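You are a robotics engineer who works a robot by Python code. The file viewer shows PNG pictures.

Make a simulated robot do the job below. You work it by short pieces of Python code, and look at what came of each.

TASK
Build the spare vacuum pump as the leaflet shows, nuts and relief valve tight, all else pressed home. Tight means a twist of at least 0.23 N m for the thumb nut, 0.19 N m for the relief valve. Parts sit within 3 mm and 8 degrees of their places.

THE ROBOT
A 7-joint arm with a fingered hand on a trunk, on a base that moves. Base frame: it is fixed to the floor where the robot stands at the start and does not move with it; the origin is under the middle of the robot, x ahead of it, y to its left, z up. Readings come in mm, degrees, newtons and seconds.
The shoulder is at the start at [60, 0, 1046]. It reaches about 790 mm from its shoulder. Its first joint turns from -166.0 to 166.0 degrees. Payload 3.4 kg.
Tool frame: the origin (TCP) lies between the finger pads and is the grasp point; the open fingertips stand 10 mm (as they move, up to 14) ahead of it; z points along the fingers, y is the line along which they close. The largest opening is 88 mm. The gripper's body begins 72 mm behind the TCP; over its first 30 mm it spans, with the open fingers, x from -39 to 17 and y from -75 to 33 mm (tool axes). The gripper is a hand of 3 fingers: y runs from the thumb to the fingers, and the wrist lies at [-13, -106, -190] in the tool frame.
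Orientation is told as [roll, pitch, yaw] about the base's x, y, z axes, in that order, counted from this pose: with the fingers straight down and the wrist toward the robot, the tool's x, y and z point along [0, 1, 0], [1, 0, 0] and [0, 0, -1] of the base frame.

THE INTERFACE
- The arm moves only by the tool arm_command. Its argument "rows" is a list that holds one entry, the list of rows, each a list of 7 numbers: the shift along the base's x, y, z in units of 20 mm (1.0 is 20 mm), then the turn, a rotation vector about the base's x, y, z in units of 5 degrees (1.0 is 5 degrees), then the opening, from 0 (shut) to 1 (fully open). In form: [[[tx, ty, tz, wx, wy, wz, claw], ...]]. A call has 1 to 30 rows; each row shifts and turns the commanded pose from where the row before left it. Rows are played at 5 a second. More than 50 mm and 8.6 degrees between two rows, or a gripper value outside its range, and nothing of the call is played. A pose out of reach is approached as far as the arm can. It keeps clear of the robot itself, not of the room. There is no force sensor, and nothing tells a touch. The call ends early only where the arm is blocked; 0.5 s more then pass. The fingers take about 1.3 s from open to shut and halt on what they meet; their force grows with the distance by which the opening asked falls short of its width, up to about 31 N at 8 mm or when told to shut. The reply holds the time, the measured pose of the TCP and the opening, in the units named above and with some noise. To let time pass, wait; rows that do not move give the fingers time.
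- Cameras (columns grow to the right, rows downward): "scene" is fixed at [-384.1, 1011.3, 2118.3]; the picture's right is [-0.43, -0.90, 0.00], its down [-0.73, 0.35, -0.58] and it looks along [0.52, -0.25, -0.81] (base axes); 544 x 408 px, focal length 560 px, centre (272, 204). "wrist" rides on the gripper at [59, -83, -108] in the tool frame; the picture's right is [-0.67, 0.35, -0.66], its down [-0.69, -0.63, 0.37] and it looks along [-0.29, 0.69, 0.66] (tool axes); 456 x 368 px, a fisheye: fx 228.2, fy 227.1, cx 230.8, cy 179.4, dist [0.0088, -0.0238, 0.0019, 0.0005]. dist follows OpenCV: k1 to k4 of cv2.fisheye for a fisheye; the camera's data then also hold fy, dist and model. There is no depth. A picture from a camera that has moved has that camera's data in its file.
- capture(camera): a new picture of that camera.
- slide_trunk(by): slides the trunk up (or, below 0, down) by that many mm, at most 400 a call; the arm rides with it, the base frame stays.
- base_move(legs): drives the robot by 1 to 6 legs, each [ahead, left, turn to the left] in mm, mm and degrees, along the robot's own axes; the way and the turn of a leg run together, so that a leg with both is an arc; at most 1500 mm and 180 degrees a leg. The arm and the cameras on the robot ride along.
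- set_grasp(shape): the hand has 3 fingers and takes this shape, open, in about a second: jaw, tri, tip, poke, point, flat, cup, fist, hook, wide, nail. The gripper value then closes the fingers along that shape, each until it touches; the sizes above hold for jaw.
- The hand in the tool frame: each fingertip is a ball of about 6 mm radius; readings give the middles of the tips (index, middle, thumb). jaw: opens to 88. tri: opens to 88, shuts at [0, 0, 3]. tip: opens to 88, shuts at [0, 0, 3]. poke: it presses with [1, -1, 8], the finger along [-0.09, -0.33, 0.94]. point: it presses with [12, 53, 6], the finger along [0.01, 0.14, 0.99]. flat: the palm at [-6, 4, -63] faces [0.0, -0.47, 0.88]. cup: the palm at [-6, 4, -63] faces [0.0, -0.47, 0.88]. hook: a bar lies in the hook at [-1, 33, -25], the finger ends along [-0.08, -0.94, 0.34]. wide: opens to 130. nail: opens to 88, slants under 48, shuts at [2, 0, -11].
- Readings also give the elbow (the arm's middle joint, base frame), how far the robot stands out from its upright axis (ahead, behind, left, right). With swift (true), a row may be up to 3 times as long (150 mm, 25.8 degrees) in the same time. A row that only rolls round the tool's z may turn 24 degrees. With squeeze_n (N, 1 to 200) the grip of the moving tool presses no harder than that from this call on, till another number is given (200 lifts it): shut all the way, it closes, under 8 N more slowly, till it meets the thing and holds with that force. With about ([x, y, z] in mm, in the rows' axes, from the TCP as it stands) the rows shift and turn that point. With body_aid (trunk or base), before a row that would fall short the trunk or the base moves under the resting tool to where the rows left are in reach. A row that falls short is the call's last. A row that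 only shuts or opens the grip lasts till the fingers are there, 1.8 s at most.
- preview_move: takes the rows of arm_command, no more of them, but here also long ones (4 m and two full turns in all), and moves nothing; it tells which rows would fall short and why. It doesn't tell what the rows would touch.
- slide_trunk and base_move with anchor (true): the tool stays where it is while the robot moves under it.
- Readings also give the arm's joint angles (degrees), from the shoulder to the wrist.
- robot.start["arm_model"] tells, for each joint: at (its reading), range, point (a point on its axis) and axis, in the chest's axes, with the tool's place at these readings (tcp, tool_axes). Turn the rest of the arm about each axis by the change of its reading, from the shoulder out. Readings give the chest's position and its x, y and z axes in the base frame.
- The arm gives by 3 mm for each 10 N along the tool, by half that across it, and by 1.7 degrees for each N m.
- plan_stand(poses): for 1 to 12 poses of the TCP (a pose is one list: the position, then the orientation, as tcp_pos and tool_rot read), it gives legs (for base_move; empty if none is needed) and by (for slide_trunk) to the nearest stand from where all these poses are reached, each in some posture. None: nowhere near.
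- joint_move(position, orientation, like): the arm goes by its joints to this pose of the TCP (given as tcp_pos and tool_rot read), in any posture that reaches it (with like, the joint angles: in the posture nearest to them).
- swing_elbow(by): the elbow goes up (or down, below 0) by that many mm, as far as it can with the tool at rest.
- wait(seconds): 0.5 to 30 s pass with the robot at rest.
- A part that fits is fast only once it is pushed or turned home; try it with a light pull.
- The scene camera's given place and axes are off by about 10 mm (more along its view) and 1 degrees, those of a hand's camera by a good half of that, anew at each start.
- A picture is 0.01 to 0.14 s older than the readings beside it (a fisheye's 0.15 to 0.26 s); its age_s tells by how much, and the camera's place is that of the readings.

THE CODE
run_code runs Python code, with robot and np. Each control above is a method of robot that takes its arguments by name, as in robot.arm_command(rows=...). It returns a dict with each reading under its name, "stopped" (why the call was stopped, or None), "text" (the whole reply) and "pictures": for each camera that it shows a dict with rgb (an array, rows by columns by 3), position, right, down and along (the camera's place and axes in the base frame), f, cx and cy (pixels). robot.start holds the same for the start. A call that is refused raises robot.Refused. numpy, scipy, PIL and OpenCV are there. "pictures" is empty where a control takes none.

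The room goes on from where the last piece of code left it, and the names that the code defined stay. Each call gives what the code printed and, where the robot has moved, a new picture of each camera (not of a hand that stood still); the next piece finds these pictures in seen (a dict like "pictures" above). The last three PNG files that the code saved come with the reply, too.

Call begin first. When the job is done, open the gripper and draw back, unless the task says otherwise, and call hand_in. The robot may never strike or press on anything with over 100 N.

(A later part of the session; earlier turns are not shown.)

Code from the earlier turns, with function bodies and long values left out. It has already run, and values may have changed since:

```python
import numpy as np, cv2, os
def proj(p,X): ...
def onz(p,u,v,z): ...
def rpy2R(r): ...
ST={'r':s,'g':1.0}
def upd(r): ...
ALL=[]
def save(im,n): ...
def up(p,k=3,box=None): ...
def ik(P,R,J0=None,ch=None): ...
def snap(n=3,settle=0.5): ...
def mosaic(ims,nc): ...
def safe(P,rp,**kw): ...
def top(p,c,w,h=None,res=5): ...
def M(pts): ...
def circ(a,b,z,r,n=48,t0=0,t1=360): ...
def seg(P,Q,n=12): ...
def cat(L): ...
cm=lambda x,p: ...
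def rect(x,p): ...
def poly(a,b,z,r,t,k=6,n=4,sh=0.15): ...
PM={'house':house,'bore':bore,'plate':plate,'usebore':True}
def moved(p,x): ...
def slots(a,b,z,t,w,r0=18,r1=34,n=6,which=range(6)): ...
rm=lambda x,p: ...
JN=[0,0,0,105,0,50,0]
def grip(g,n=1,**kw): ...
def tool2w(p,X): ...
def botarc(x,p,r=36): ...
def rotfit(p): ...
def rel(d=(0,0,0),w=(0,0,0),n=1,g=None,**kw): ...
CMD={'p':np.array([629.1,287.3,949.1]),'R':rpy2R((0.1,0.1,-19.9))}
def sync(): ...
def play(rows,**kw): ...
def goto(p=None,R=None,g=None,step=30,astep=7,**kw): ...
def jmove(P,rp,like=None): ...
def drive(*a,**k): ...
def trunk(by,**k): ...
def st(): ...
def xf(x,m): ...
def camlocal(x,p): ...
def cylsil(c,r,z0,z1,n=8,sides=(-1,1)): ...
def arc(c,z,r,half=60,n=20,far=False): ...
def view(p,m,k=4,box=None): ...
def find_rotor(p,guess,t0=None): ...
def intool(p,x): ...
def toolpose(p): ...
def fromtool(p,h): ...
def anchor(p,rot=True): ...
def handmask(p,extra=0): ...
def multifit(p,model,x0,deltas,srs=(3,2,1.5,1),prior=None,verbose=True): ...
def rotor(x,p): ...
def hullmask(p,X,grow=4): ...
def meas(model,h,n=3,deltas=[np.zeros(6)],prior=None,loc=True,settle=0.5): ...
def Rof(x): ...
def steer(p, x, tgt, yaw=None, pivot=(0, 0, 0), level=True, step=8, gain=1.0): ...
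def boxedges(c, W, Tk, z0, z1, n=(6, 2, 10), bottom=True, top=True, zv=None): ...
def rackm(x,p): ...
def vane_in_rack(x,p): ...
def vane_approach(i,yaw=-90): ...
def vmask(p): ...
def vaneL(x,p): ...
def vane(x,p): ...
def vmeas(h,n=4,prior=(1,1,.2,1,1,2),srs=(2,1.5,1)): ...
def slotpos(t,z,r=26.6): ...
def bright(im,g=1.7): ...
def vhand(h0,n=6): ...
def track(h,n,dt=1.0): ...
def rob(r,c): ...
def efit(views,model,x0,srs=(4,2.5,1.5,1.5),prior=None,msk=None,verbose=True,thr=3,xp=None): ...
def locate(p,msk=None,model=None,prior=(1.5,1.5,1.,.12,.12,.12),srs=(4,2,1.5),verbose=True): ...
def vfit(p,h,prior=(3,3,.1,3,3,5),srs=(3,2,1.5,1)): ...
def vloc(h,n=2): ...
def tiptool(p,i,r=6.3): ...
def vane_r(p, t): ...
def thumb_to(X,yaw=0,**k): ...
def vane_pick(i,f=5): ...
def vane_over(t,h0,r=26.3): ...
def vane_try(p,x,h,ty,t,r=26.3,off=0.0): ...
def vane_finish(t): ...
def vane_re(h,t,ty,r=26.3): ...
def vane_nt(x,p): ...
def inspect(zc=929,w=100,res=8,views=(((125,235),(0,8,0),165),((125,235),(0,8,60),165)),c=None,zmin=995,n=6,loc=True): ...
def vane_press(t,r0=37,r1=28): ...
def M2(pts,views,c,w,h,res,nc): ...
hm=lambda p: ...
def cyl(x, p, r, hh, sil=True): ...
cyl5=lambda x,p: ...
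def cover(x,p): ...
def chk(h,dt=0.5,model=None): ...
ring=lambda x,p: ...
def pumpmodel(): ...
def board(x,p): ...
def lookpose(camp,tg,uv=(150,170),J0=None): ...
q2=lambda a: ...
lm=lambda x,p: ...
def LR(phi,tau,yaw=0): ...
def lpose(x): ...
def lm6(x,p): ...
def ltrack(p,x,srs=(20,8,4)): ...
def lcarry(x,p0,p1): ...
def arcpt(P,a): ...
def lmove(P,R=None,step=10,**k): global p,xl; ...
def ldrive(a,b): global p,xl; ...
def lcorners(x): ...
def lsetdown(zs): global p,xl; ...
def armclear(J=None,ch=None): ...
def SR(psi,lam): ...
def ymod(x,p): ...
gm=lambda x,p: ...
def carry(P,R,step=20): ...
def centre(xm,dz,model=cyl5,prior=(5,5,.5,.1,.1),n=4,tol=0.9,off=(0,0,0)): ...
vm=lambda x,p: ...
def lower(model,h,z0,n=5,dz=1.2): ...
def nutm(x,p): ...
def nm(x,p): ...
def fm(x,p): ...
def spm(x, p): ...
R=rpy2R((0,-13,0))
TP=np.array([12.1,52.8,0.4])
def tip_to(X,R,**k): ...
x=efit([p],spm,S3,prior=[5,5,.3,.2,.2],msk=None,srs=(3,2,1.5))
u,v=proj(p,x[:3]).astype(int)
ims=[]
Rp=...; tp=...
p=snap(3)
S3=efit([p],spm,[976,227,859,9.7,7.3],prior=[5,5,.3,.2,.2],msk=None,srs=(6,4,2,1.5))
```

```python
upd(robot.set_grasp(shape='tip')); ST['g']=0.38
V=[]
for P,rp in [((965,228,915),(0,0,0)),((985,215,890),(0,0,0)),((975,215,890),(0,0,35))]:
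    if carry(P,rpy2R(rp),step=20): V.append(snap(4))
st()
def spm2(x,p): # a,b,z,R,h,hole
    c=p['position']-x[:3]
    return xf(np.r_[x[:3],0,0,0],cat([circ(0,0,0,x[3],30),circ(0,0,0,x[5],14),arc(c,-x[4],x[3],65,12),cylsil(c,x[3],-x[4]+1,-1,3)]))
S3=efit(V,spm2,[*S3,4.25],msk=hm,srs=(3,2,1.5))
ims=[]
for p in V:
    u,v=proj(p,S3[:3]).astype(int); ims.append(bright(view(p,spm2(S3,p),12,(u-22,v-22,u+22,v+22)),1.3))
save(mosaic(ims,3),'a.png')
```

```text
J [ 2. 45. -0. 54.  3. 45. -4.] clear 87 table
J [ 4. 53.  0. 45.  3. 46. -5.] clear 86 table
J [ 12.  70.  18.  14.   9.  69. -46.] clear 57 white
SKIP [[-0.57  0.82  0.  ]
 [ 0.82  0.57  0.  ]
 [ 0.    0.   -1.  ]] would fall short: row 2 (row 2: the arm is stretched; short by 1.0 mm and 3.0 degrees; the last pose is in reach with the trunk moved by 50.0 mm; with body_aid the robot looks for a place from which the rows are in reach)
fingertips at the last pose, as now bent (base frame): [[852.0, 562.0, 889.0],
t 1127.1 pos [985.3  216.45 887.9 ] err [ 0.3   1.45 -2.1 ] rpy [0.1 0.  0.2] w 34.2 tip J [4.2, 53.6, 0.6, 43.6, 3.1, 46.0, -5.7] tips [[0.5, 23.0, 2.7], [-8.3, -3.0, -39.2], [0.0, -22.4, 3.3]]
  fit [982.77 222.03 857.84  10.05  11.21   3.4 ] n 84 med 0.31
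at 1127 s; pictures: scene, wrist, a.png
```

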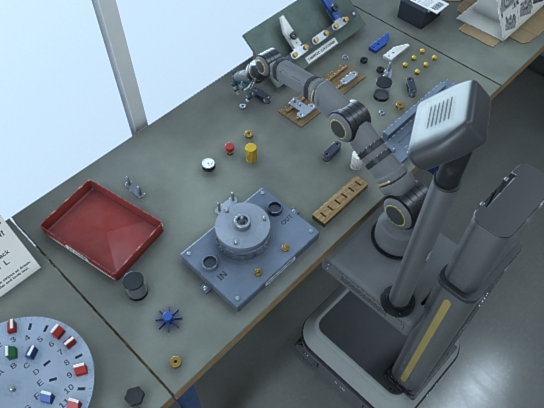

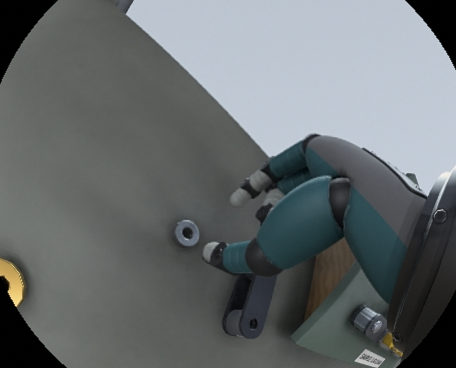

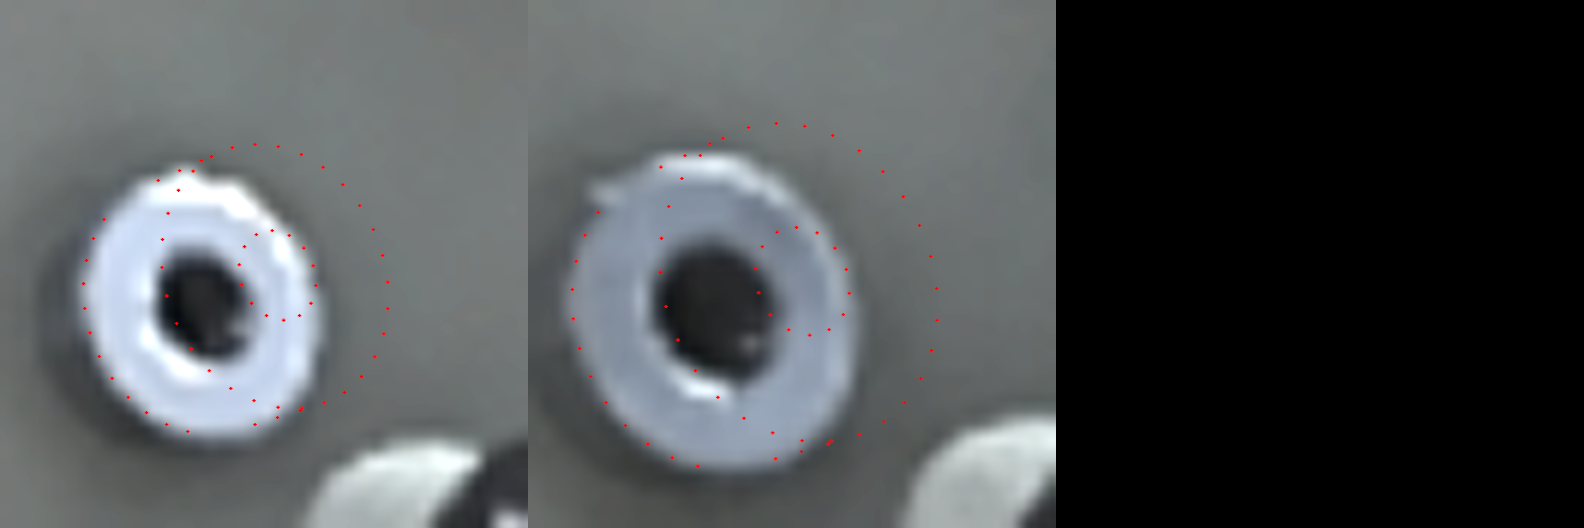

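```python
def findhole(p,X,r=14):
    u,v=proj(p,X).astype(int); g=cv2.GaussianBlur(p['rgb'].astype(np.float32).mean(-1),(0,0),2.0); bg=cv2.GaussianBlur(p['rgb'].astype(np.float32).mean(-1),(0,0),6)
    s=(g-bg)[v-r:v+r,u-r:u+r]; j,i=np.unravel_index(s.argmin(),s.shape); return onz(p,u-r+i,v-r+j,X[2])
X0=findhole(V[1],np.array([982.8,222,859.])); print(X0)
S3=efit(V+[ALL[-3]],spm2,[*X0,9.7,7.3,4.25],msk=hm,srs=(3,2,1.5,1),prior=[5,5,3,1,1,1])
ims=[]
for p in V+[ALL[-3]]:
    u,v=proj(p,S3[:3]).astype(int); ims.append(bright(view(p,spm2(S3,p),12,(u-22,v-22,u+22,v+22)),1.5))
save(mosaic(ims,3),'a.png')
```

```text
[976.78 226.6  859.  ]
  fit [976.56 226.19 858.92   9.72   7.82   4.2 ] n 190 med 0.19
at 1127 s; pictures: a.png
```

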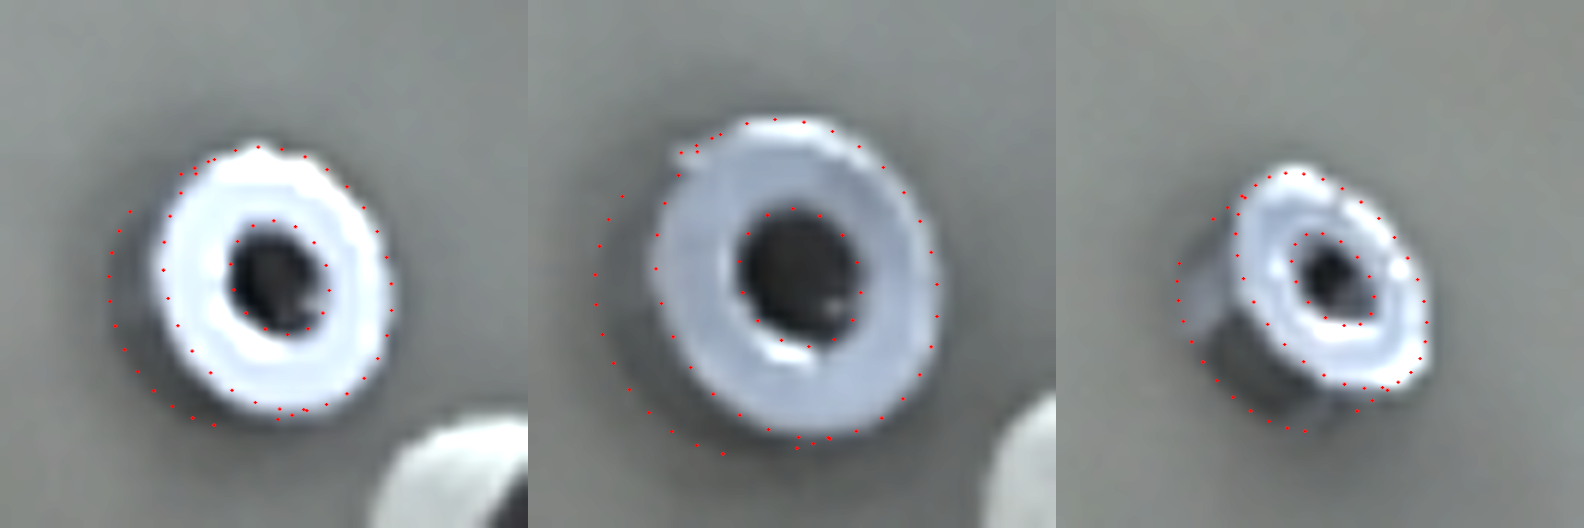

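```python
R=rpy2R((0,0,0)); anchor(V[-1],False)
goto((S3[0]+0.3,S3[1],868),R,step=8)
pr=(5,5,.2,.1,.1,.1)
p,x=centre(S3,-1.6,model=spm2,prior=pr,tol=0.7)
save(bright(view(p,spm2(x,p),8,(180,180,290,280)),1.3),'a.png'); st()
```

```text
part [977.52 225.74 858.95] d [-1.03 -0.47 -9.07] tips [[0.5, 23.0, 2.7], [0.0, -22.4, 3.3]]
  part [977.17 226.07 858.94] d [-0.45  0.16 -0.53] tips [[0.5, 23.0, 2.7], [0.0, -22.4, 3.3]]
t 1130.3 pos [977.05 225.51 861.  ] err [ 1.23 -0.2   2.07] rpy [0.2 0.  0.2] w 34.2 tip J [3.2, 51.1, 0.5, 53.1, 2.9, 38.8, -5.0] tips [[0.5, 23.0, 2.7], [-8.3, -3.0, -39.2], [0.0, -22.4, 3.3]]
at 1130 s; pictures: scene, wrist, a.png
```

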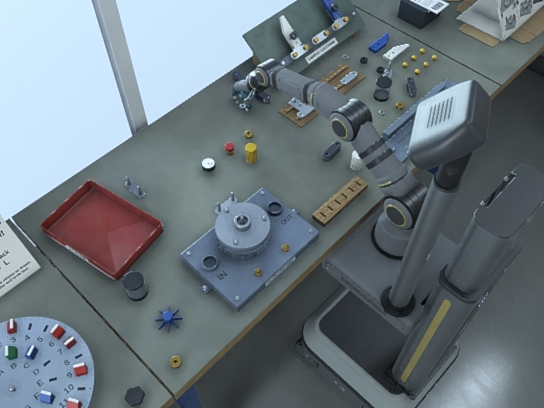

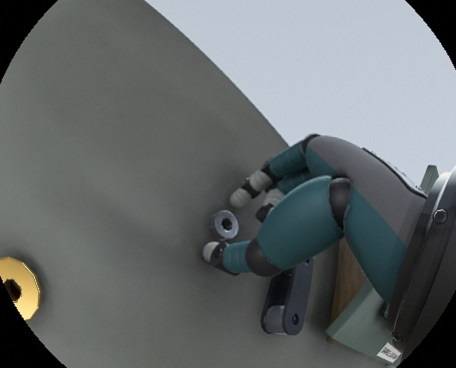

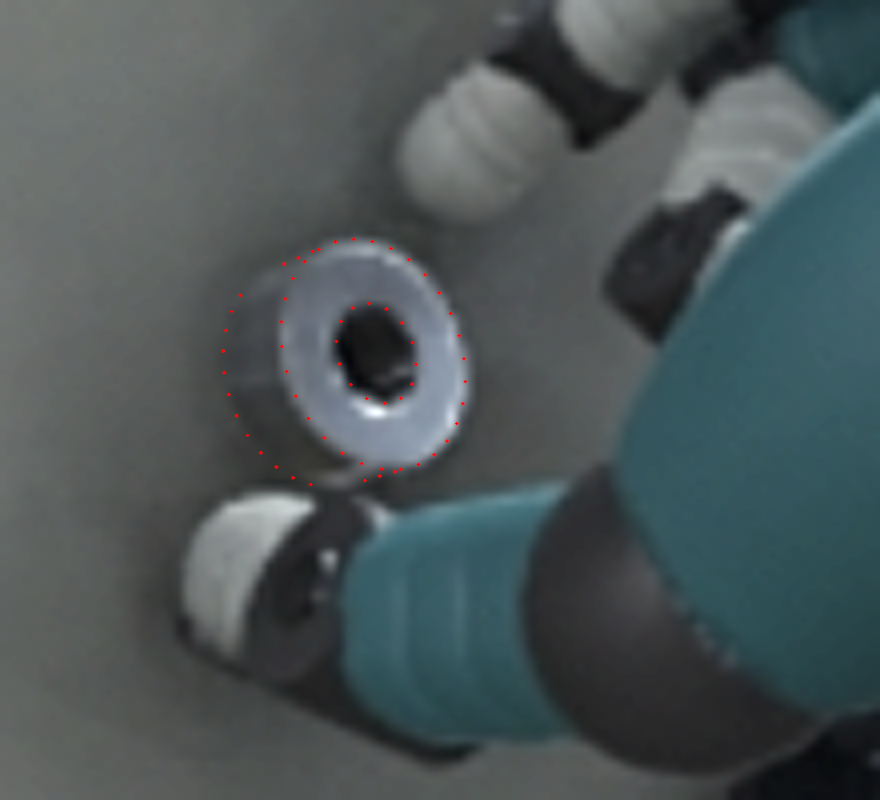

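```python
rel((0,0,-0.6)); grip(0.29,2); grip(0.0,1,squeeze_n=6); grip(0.0,3); st()
def sm(x,p):
    c=camlocal(x,p); return xf(x,cat([circ(0,0,0,9.8,30),circ(0,0,0,4.2,14),arc(c,-7.7,9.8,65,12),cylsil(c,9.8,-7,-1,3)]))
p=snap(2); x5=efit([p],sm,[x[0],x[1],x[2],0,0,0],prior=[5,5,.3,5,5,.01],msk=hm,srs=(5,3,2,1.5))
hS=intool(p,x5); print(hS[0], p['tips'],p['fp'])
rel((0,0,16),n=3); q=snap(3); st()
x6=efit([q],sm,fromtool(q,hS),prior=[5,5,.5,10,10,.01],msk=hm,srs=(4,2,1.5)); print(intool(q,x6)[0])
save(bright(np.hstack([view(p,sm(x5,p),9,(185,180,285,280)),view(q,sm(x6,q),9,(185,180,285,280))]),1.3),'a.png')
```

```text
t 1133.7 pos [975.46 225.25 859.  ] err [-0.37 -0.46  0.67] rpy [0.1 0.  0.2] w 17.0 tip J [3.2, 51.0, 0.5, 53.4, 2.9, 38.7, -5.0] tips [[-0.6, 12.9, 2.8], [-7.2, -2.0, -49.2], [-0.2, -13.2, 2.3]]
  fit [976.26 226.07 858.94   0.81  -0.44  -0.  ] n 36 med 0.09
[1.   0.37 0.81] [[ -0.6  12.9   2.8]
 [ -7.2  -2.  -49.2]
 [ -0.2 -13.2   2.3]] [975.9  225.07 859.75]
t 1135.7 pos [977.49 226.41 874.4 ] err [1.67 0.7  0.07] rpy [0.  0.  0.1] w 16.9 tip J [3.0, 50.3, 0.4, 51.9, 2.8, 40.9, -4.7] tips [[-0.6, 12.9, 2.8], [-7.2, -2.0, -49.2], [-0.2, -13.2, 2.3]]
  fit [977.67 227.71 873.92  -1.26  -1.14   0.03] n 35 med 0.13
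[1.   0.54 0.96]
at 1136 s; pictures: scene, wrist, a.png
```

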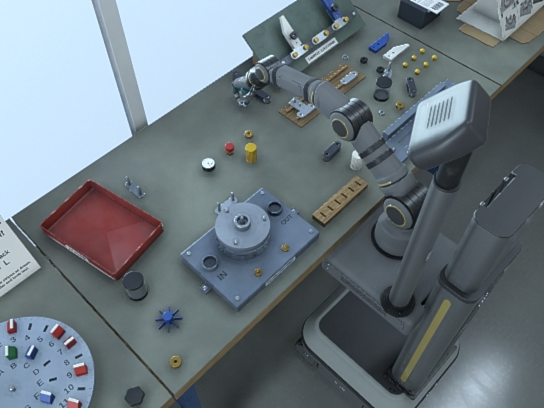

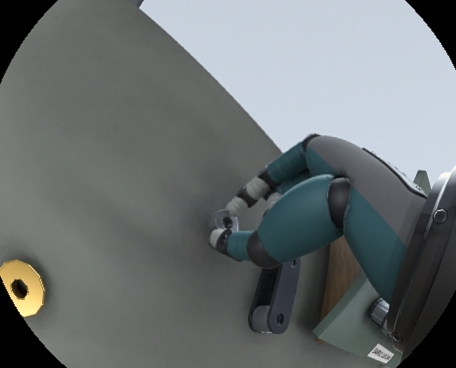

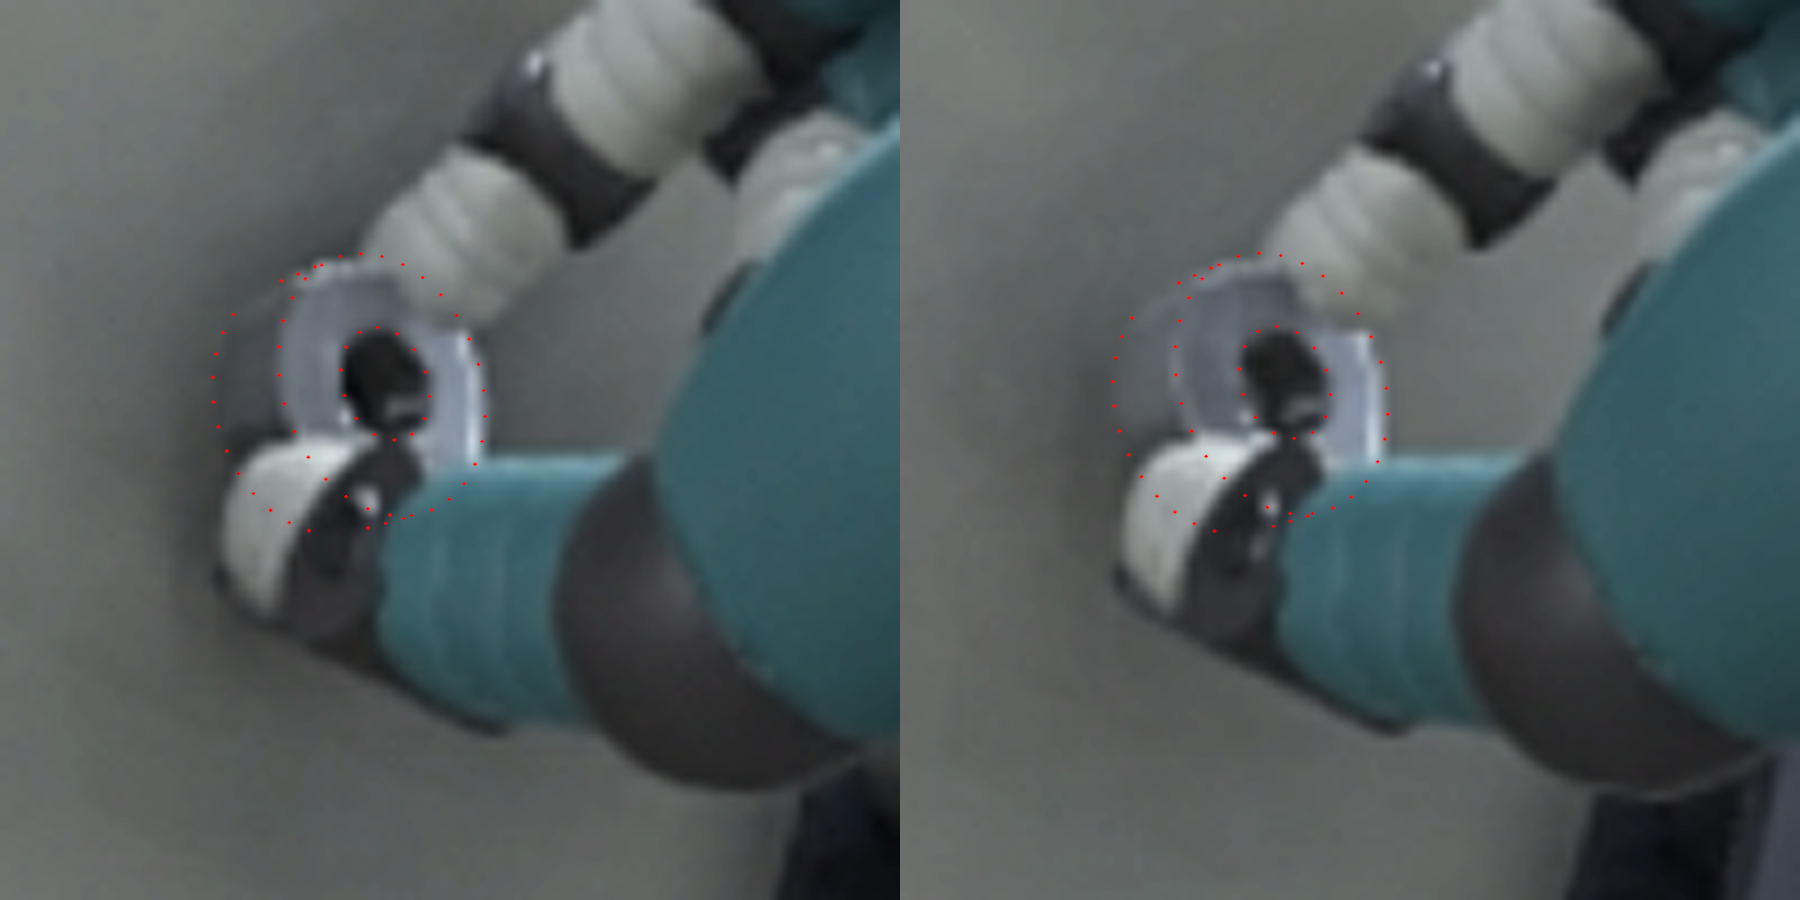

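```python
goto((960,230,960),step=15); goto((820,245,1060),step=20)
STUD=[np.array([666.1,575.9]),np.array([579.0,625.9]),np.array([579.2,525.4])]
def yawrange(X,ch):
    out=[]
    for sgn in (1,-1):
        J=np.array(JN,float); y=0
        while abs(y)<200:
            J2,e,_=ik(X,rpy2R((0,0,y)),J,ch)
            if e>1 or J2[3]<22 or J2[3]>143 or abs(J2[5])>108 or abs(J2[6])>168 or abs(J2[4])>158 or (y!=0 and np.abs(J2-J).max()>30): break
            J=J2; y+=10*sgn
        out.append(y-10*sgn)
    return out
for ca,cb,cz in [(100,576,960),(140,576,960),(180,576,960),(140,576,1050),(180,576,1050),(140,500,960),(140,650,960)]:
    ch=(np.array([ca,cb,cz*1.]),np.eye(3))
    print(ca,cb,cz,[yawrange(np.array([*s,958.]),ch) for s in STUD],yawrange(np.array([503.8,525.6,918.]),ch))
```

```text
100 576 960 [[90, -100], [120, -110], [110, -130]] [140, -140]
140 576 960 [[110, -110], [130, -110], [110, -130]] [130, 0]
180 576 960 [[120, -120], [130, -110], [110, -130]] [-10, 10]
140 576 1050 [[130, -130], [0, 0], [150, 0]] [-10, 10]
180 576 1050 [[0, 0], [140, -120], [130, -190]] [-10, 10]
140 500 960 [[120, -100], [140, -100], [120, -120]] [-10, 10]
140 650 960 [[100, -120], [120, -120], [100, -140]] [120, -180]
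at 1140 s; pictures: scene, wrist
```

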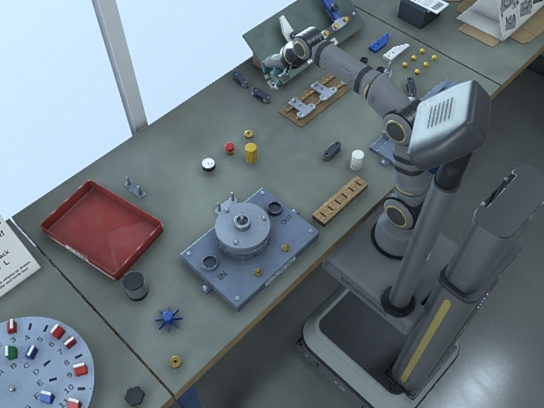

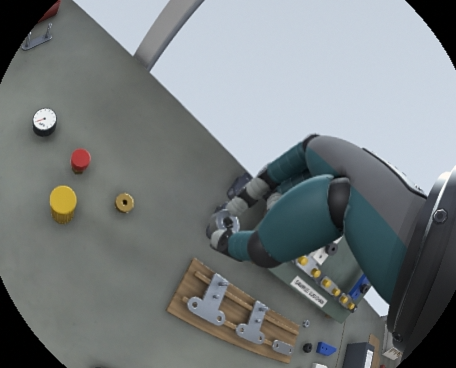

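```python
drive(140,245,0); drive(140,565,0); st()
print(PM)
q=snap(3); x6=efit([q],sm,fromtool(q,hS),prior=[5,5,.5,10,10,.01],msk=hm,srs=(4,2,1.5)); print(intool(q,x6)[0])
V=[]
for P,rp in [((660,570,1005),(0,0,0)),((640,540,1005),(0,0,60)),((650,590,1005),(0,0,-60))]:
    if safe(P,rp,step=20,astep=6):
        p=snap(4); locate(p); V.append(p)
A=(V,(608,576,950),160,160,4,3)
save(mosaic([bright(top(p,*A[1:5]),1.2) for p in V],3),'a.png')
```

```text
base [138.39 249.64  -0.3 ] [578.0, 279.0, 268.0, 268.0]
base [139.55 559.99  -0.4 ] [578.0, 279.0, 278.0, 274.0]
t 1144.8 pos [ 685.97  562.6  1061.  ] err [0. 0. 0.] rpy [0. 0. 0.] w 16.0 tip J [1.2, 7.2, -0.1, 81.7, 1.4, 54.1, -2.0] tips [[-0.6, 12.9, 2.8], [-6.7, -1.2, -49.6], [1.6, -12.9, 2.3]]
{'house': array([608.09, 575.76, 929.84,  69.76]), 'bore': array([613.04, 575.79, 929.87,  41.71]), 'plate': array([582.13, 575.83, 882.54, 211.44, 301.15,   0.16]), 'usebore': False, 'usehouse': False, 'cover': array([608.3 , 575.55, 938.8 ,  70.2 ])}
  fit [ 686.73  563.18 1059.93   -0.14    2.33   -0.14] n 32 med 0.13
[0.9  0.76 1.  ]
  loc [-0.22 -0.25  0.7   0.05 -0.06 -0.05] n 105 med 0.1
  loc [-0.75 -0.16  0.34  0.07  0.03  0.05] n 189 med 0.14
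  loc [-1.01 -0.72 -0.04 -0.04  0.04 -0.12] n 139 med 0.14
at 1155 s; pictures: scene, wrist, a.png
```

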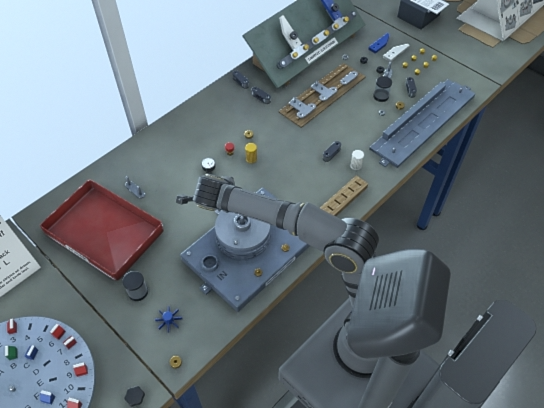

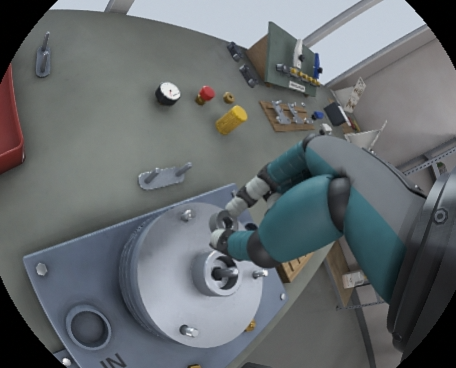

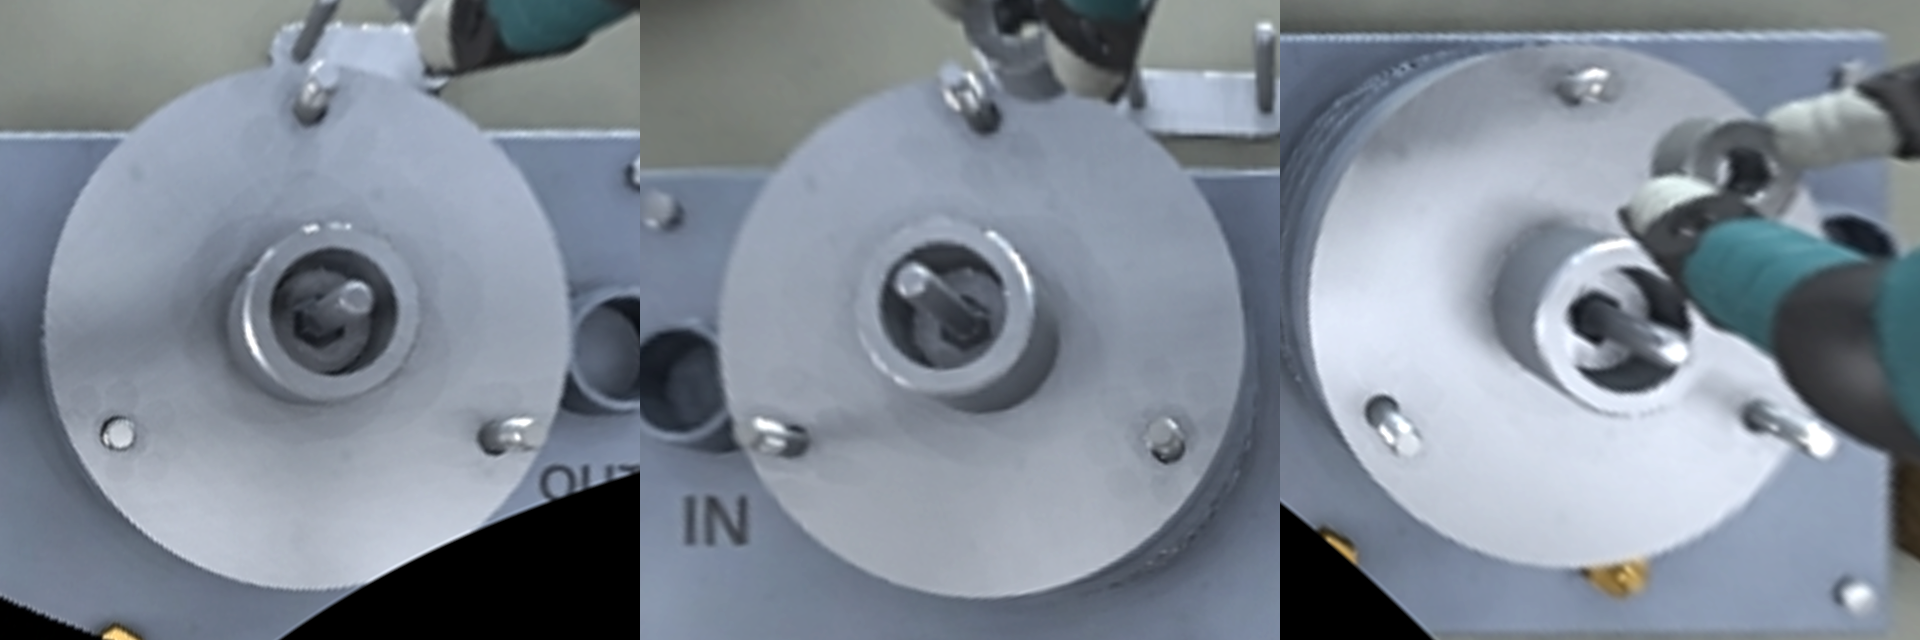

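```python
t0=M([(321,75),(953,80),(1597,79)]);t1=M([(119,434),(765,437),(1408,441)]);t2=M([(527,435),(1164,434),(1820,440)]);ts=M([(356,294),(910,276),(1668,350)])
print(t0,t1,t2,ts,sep='\n')
def studm(x,p): # a,b,ztip,r
    c=p['position']-x[:3]; L=[arc(c,0,x[3],80,10,far=True)]
    if np.hypot(*c[:2])>30: L.append(cylsil(c,x[3],-12,-1,6))
    return xf(np.r_[x[:3],0,0,0],cat(L))
ims=[];SF=[]
for t in (t0,t1,t2,ts):
    x=efit(V,studm,[*t[0],3.5],msk=hm,srs=(2,1.5,1)); SF.append(x)
for p in V:
    for x in SF:
        u,v=proj(p,x[:3]-[0,0,5]).astype(int); ims.append(view(p,studm(x,p),12,(u-16,v-16,u+16,v+16)))
save(mosaic(ims,4),'a.png')
```

```text
(array([667.89, 576.85, 951.01]), array([0.95, 0.75, 0.44]))
(array([578.73, 624.99, 950.73]), array([1.32, 0.75, 0.91]))
(array([579.11, 524.6 , 952.36]), array([0.9 , 0.25, 0.87]))
(array([608.82, 576.17, 971.98]), array([0.71, 0.18, 0.87]))
  fit [666.57 576.06 953.82   2.67] n 62 med 0.23
  fit [579.6  626.24 954.07   3.21] n 52 med 0.23
  fit [579.07 524.82 952.45   3.96] n 61 med 0.24
  fit [608.4  575.78 970.74   3.95] n 66 med 0.21
at 1155 s; pictures: a.png
```

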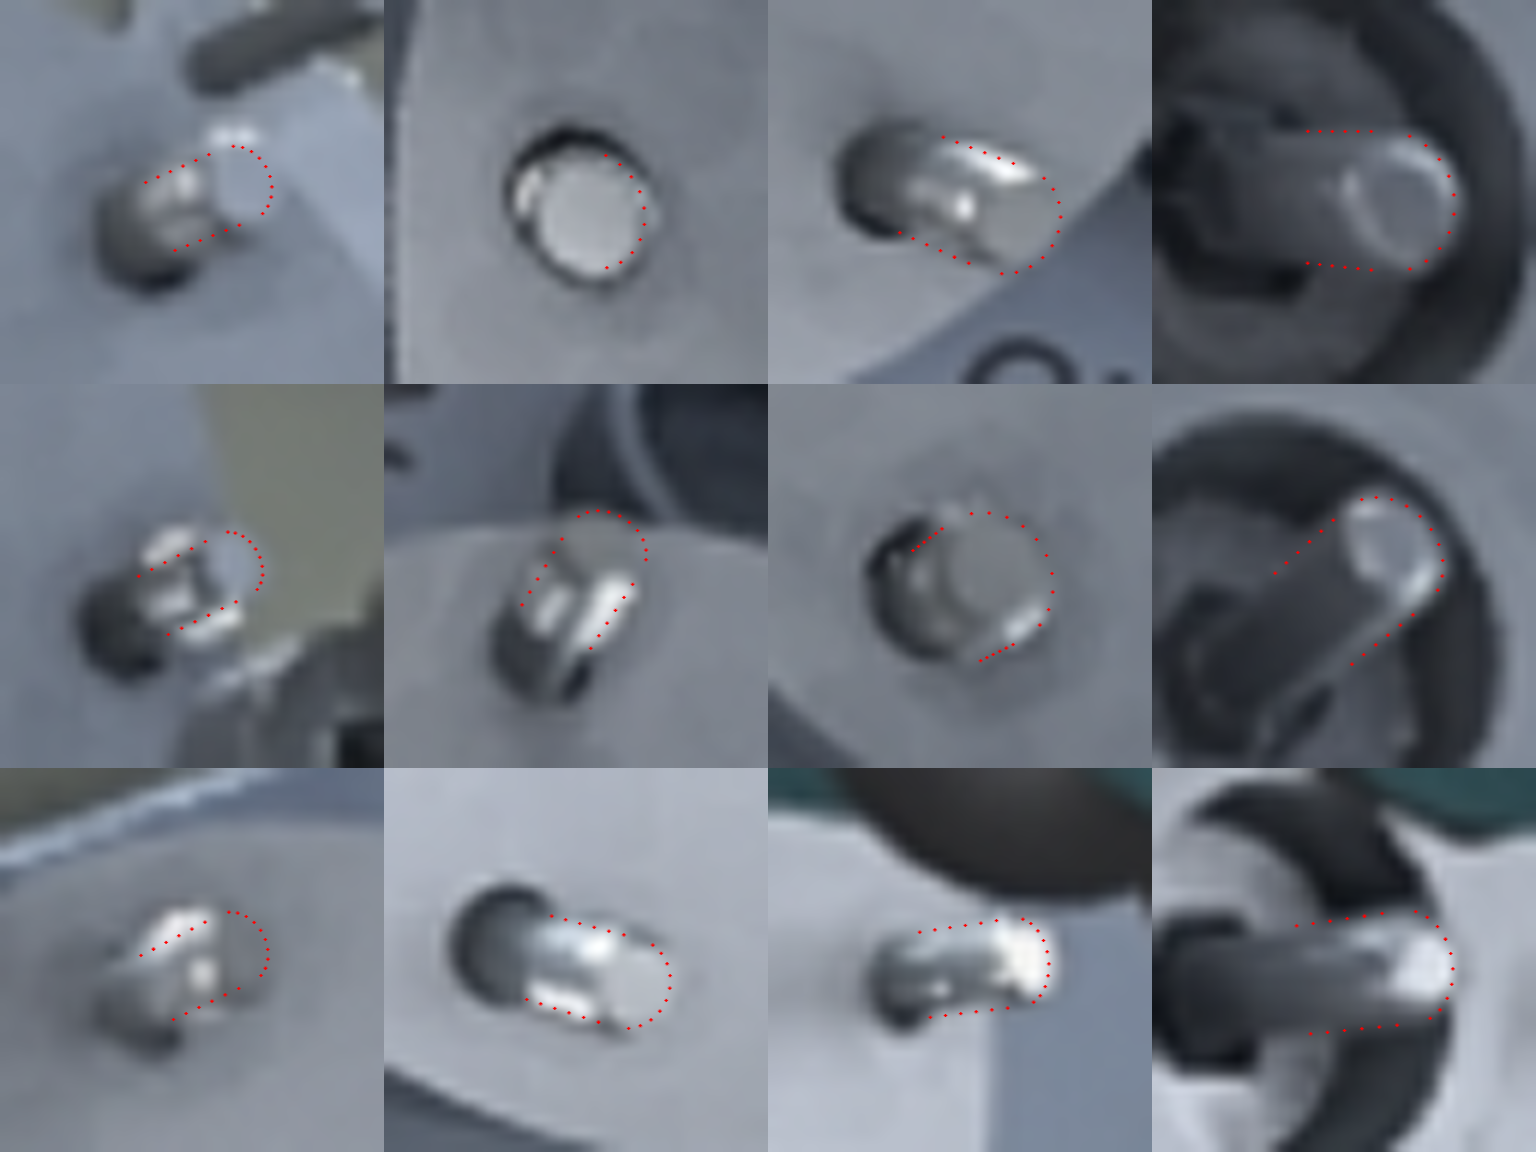

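```python
STUD=[np.array([666.3,576.0]),np.array([579.2,626.0]),np.array([579.2,525.3])]
def hfit(p,model,h,pz=.15,pt=4,srs=(3,2,1.5,1)):
    x0=fromtool(p,h); return efit([p],model,x0,prior=[3,3,pz,pt,pt,.01],msk=hm,srs=srs,verbose=False)
def servo(model,h,tgt,n=4,tol=0.35,pivot=(0,0,0),level=False,pz=.15,pt=4,loc=True):
    for i in range(n):
        p=snap(3)
        if loc: locate(p,hullmask(p,model(fromtool(p,h),p)[0]),verbose=False)
        x=hfit(p,model,h,pz,pt); pv=x[:3]+Rof(x)@np.array(pivot,float); d=np.array(tgt,float)-pv
        print('  part',x[:5],'d',d,'h',intool(p,x)[0],'off',p.get('off',np.zeros(3))[:3])
        if (np.hypot(*d[:2])<tol and abs(d[2])<1 and (not level or np.hypot(*x[3:5])<1.2)) or i==n-1: break
        if level and np.hypot(*x[3:5])>=1.2: steer(p,x,tgt,pivot=pivot,level=True)
        else: rel(d*(1 if np.linalg.norm(d)>3 else 0.8),n=int(np.ceil(np.linalg.norm(d)/8)))
    return p,x
R=rpy2R((0,0,-60))
goto(np.r_[STUD[0],980]-R@hS[0],R,step=12)
p,x=servo(sm,hS,(*STUD[0],964.5))
save(bright(view(p,cat([sm(x,p),studm(np.r_[STUD[0],954.4,3.4],p)]),10,(170,180,290,280)),1.2),'a.png')
```

```text
part [663.52 577.48 980.57   6.79   1.92] d [  2.78  -1.48 -16.07] h [-0.   -0.34  0.8 ] off [-1.03 -0.68  0.03]
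  part [667.23 574.73 963.39   5.3   -1.58] d [-0.93  1.27  1.11] h [ 0.16 -0.09  0.82] off [-0.35 -0.39 -0.22]
  part [666.03 577.15 963.33  -0.88  -5.64] d [ 0.27 -1.15  1.17] h [ 0.36 -1.03  0.82] off [-0.68 -0.69 -0.21]
  part [666.32 575.5  964.75   6.33   2.15] d [-0.02  0.5  -0.25] h [-0.12 -0.28  0.82] off [-0.04 -1.12 -0.5 ]
at 1161 s; pictures: scene, wrist, a.png
```

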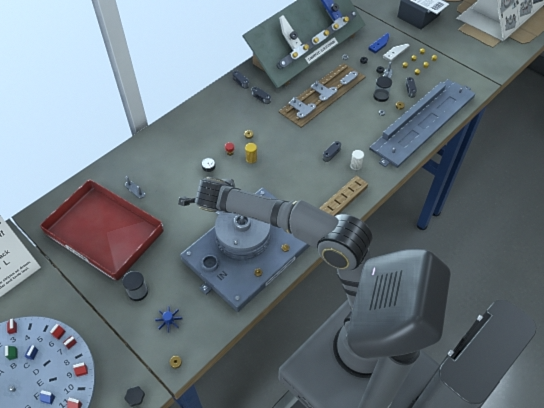

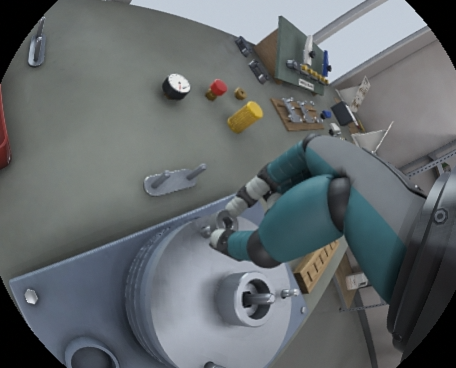

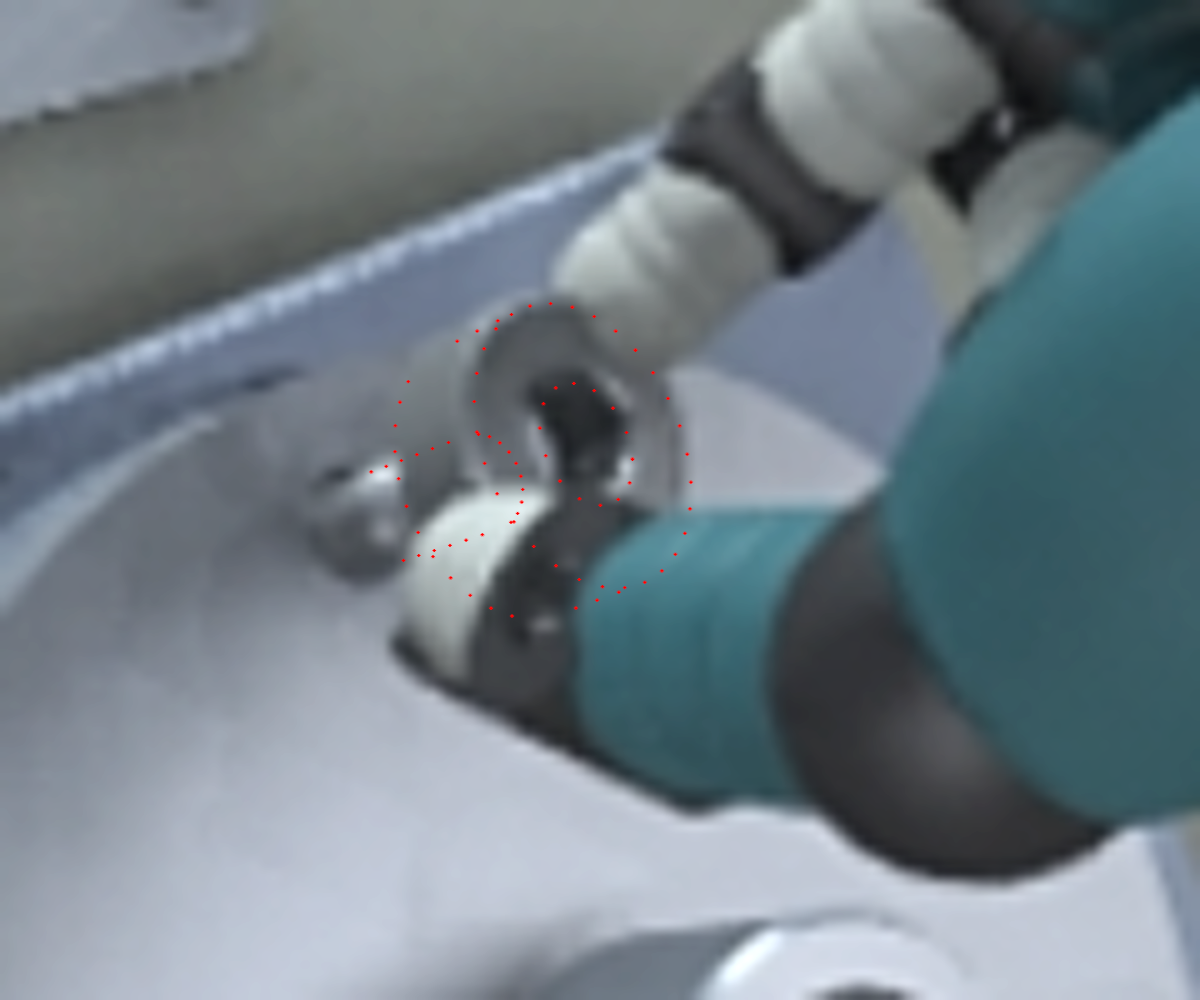

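```python
p=snap(8); locate(p,hullmask(p,sm(fromtool(p,hS),p)[0]))
hS2=(np.array([0.95,0.6,0.9]),hS[1])
x=fromtool(p,hS2); print(x, np.r_[STUD[0],964.5]-x[:3], p['tips'])
def stretch(im,lo=2,hi=98):
    a,b=np.percentile(im,[lo,hi]); return np.clip((im.astype(float)-a)/(b-a)*255,0,255).astype(np.uint8)
p2=dict(p); p2['rgb']=np.clip((p['rgb'].astype(float)-50)*2.6,0,255).astype(np.uint8)
save(np.hstack([view(p2,cat([sm(x,p),studm(np.r_[STUD[0],954.4,3.4],p),circ(*STUD[0],938.8,4.3,16)]),14,(192,195,256,255)),up(p2,14,(192,195,256,255))]),'a.png')
```

```text
loc [-0.05 -1.13 -0.48 -0.01  0.08 -0.06] n 79 med 0.14
[667.65 575.28 964.64  -0.09  -0.98 -59.95] [-1.35  0.72 -0.14] [[ -0.6  12.9   2.8]
 [ -6.7  -1.2 -49.6]
 [ -0.3 -12.9   1.8]]
at 1161 s; pictures: scene, wrist, a.png
```

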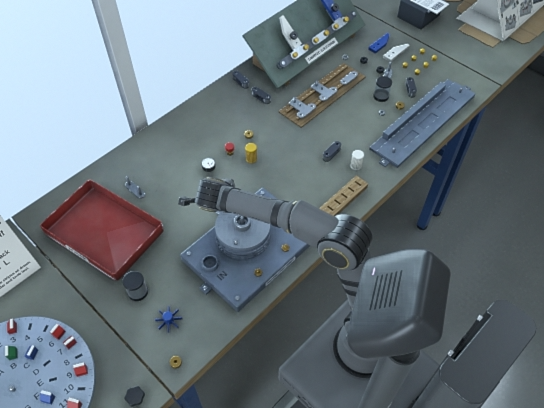

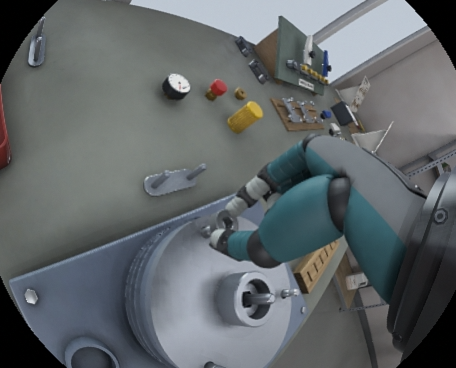

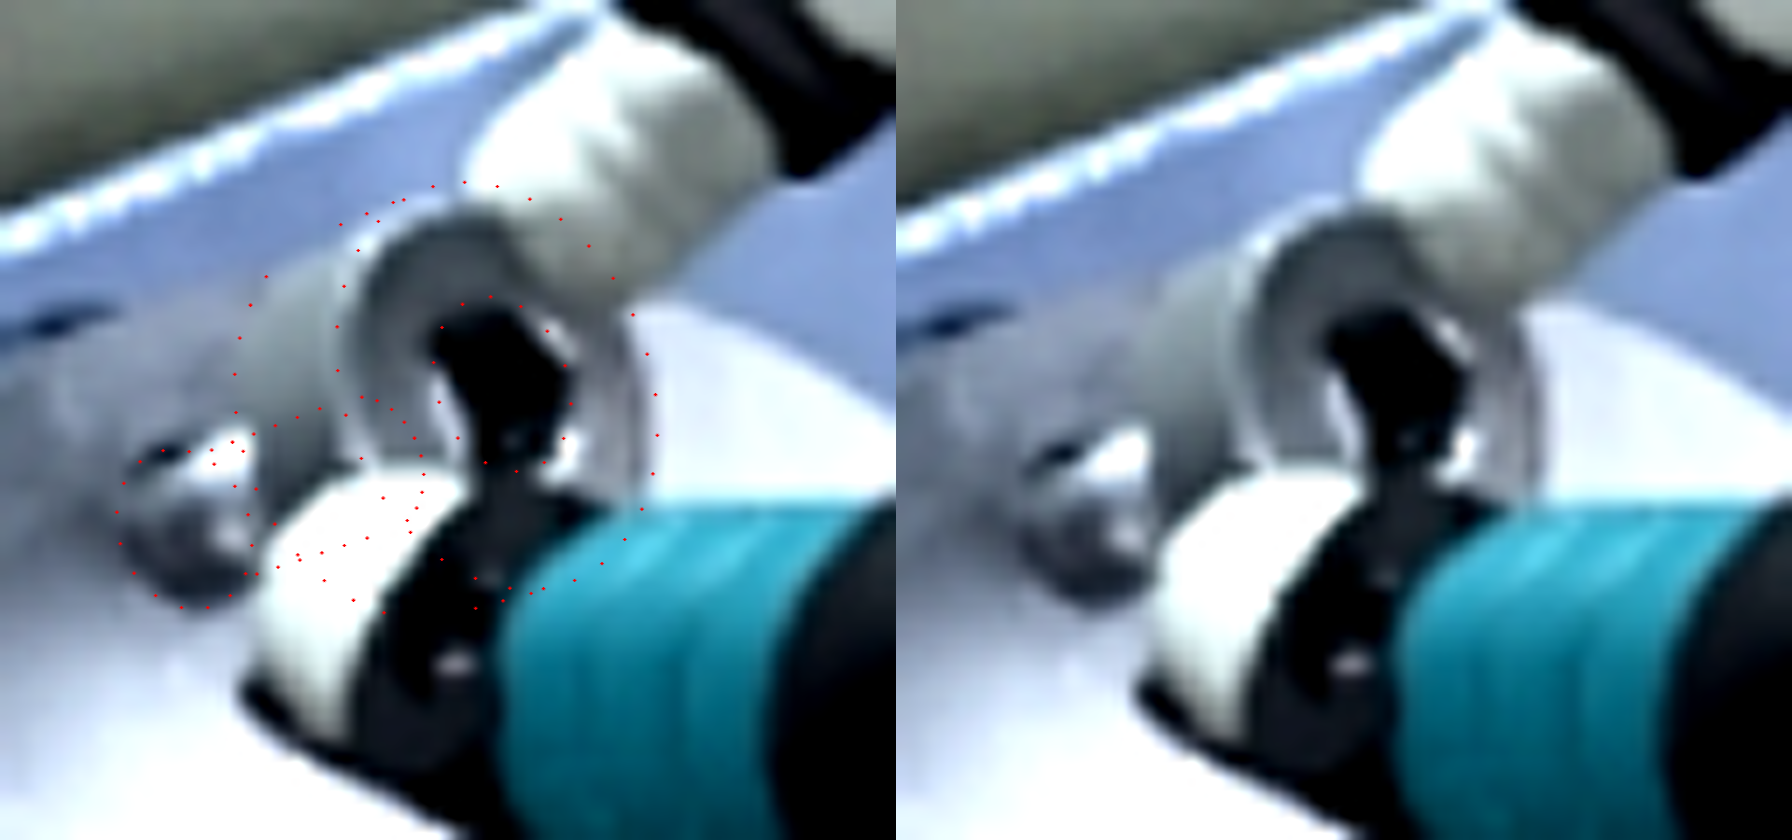

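```python
hS2=(np.array([0.55,0.2,0.85]),hS[1])
def servo0(model,h,tgt,n=4,tol=0.35,pivot=(0,0,0),ztol=1):
    for i in range(n):
        p=snap(2); locate(p,hullmask(p,model(fromtool(p,h),p)[0]),verbose=False)
        x=fromtool(p,h); d=np.array(tgt,float)-x[:3]-Rof(x)@np.array(pivot,float); print('  d',d)
        if (np.hypot(*d[:2])<tol and abs(d[2])<ztol) or i==n-1: break
        rel(d*(1 if np.linalg.norm(d)>3 else 0.8),n=int(np.ceil(np.linalg.norm(d)/8)))
    return p,x
def descend(model,h,xy,steps,box=(192,195,256,255),k=7,gain=0.6):
    ims=[]
    for dz in steps:
        rel((0,0,-dz),n=max(1,int(dz/2))); p=snap(2); locate(p,hullmask(p,model(fromtool(p,h),p)[0]),verbose=False); x=fromtool(p,h)
        print('  ',x[:3],p['tips'][[0,2]].tolist()); ims.append(bright(view(p,model(x,p),k,box),1.4))
    return p,x,ims
p,x=servo0(sm,hS2,(*STUD[0],963.8),tol=0.3)
p,x,ims=descend(sm,hS2,STUD[0],[1.5,1.5,1.5,2],k=7)
save(mosaic(ims,4),'a.png')
```

```text
d [-0.81  0.58 -0.91]
  d [-0.63 -0.08 -0.53]
  d [ 0.46  0.24 -0.1 ]
  d [-0.37  0.37 -0.26]
   [667.22 575.61 962.81] [[-0.6, 12.9, 2.8], [-0.7, -13.1, 2.1]]
   [667.52 575.62 961.7 ] [[-0.6, 12.9, 2.8], [0.0, -13.6, 2.1]]
   [666.56 575.53 959.28] [[-0.6, 12.9, 2.8], [0.0, -13.6, 2.1]]
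   [666.84 575.59 958.02] [[-0.6, 12.9, 2.8], [0.0, -13.6, 2.1]]
at 1169 s; pictures: scene, wrist, a.png
```

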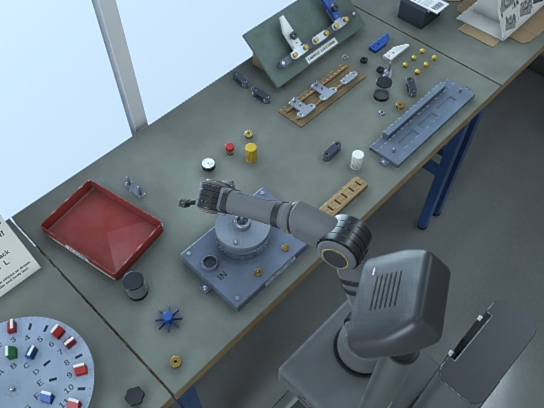

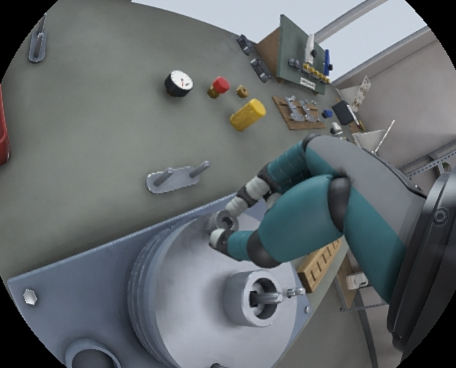

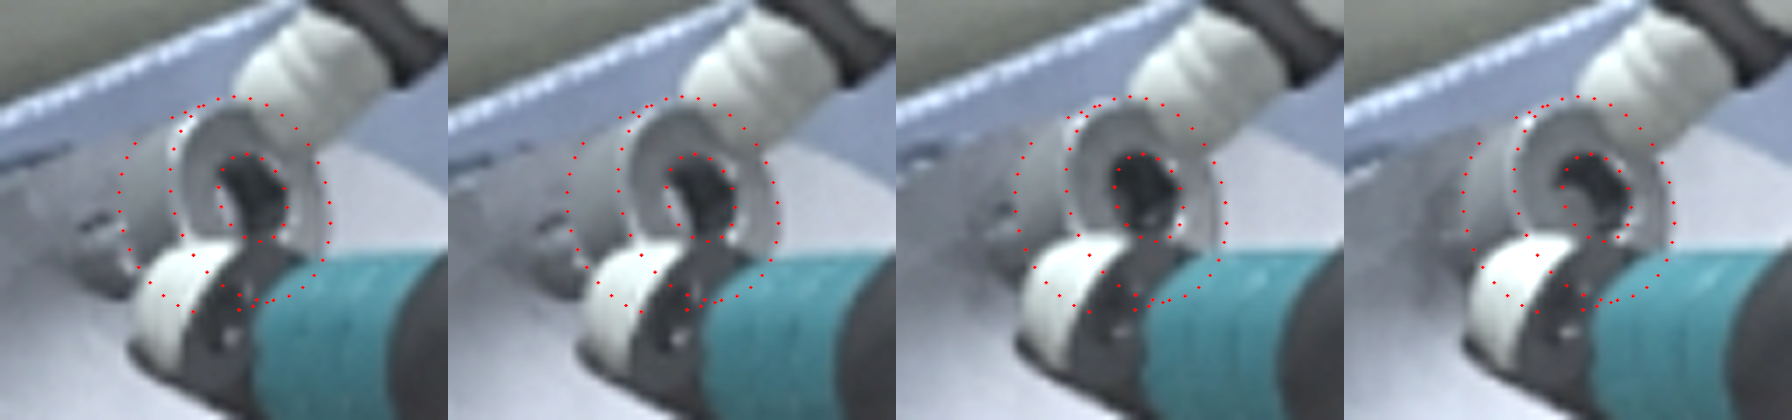

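```python
p,x,ims=descend(sm,hS2,STUD[0],[5,4,1.8],k=7)
grip(0.25,3); grip(0.36,2); p=snap(3); locate(p); ims.append(bright(view(p,sm(np.r_[STUD[0],946.5,0,0,0],p),7,(192,195,256,255)),1.4))
rel((0,0,45),n=4); p=snap(3); locate(p)
save(mosaic(ims,4),'a.png')
u,v=proj(p,np.r_[STUD[0],946.5]).astype(int); save(bright(view(p,sm(np.r_[STUD[0],946.5,0,0,0],p),12,(u-30,v-30,u+30,v+30)),1.3),'b.png')
```

```text
[667.18 575.8  952.77] [[-0.6, 12.9, 2.8], [0.0, -13.6, 2.1]]
   [666.83 576.64 948.27] [[-0.6, 12.9, 2.8], [0.0, -13.6, 2.1]]
   [667.04 576.56 947.08] [[-0.6, 12.9, 2.8], [0.0, -13.6, 2.1]]
  loc [ 0.01 -0.35 -0.54  0.02  0.09 -0.04] n 70 med 0.15
  loc [-0.73  0.09  0.34  0.02  0.06  0.02] n 110 med 0.15
at 1177 s; pictures: scene, wrist, a.png, b.png
```

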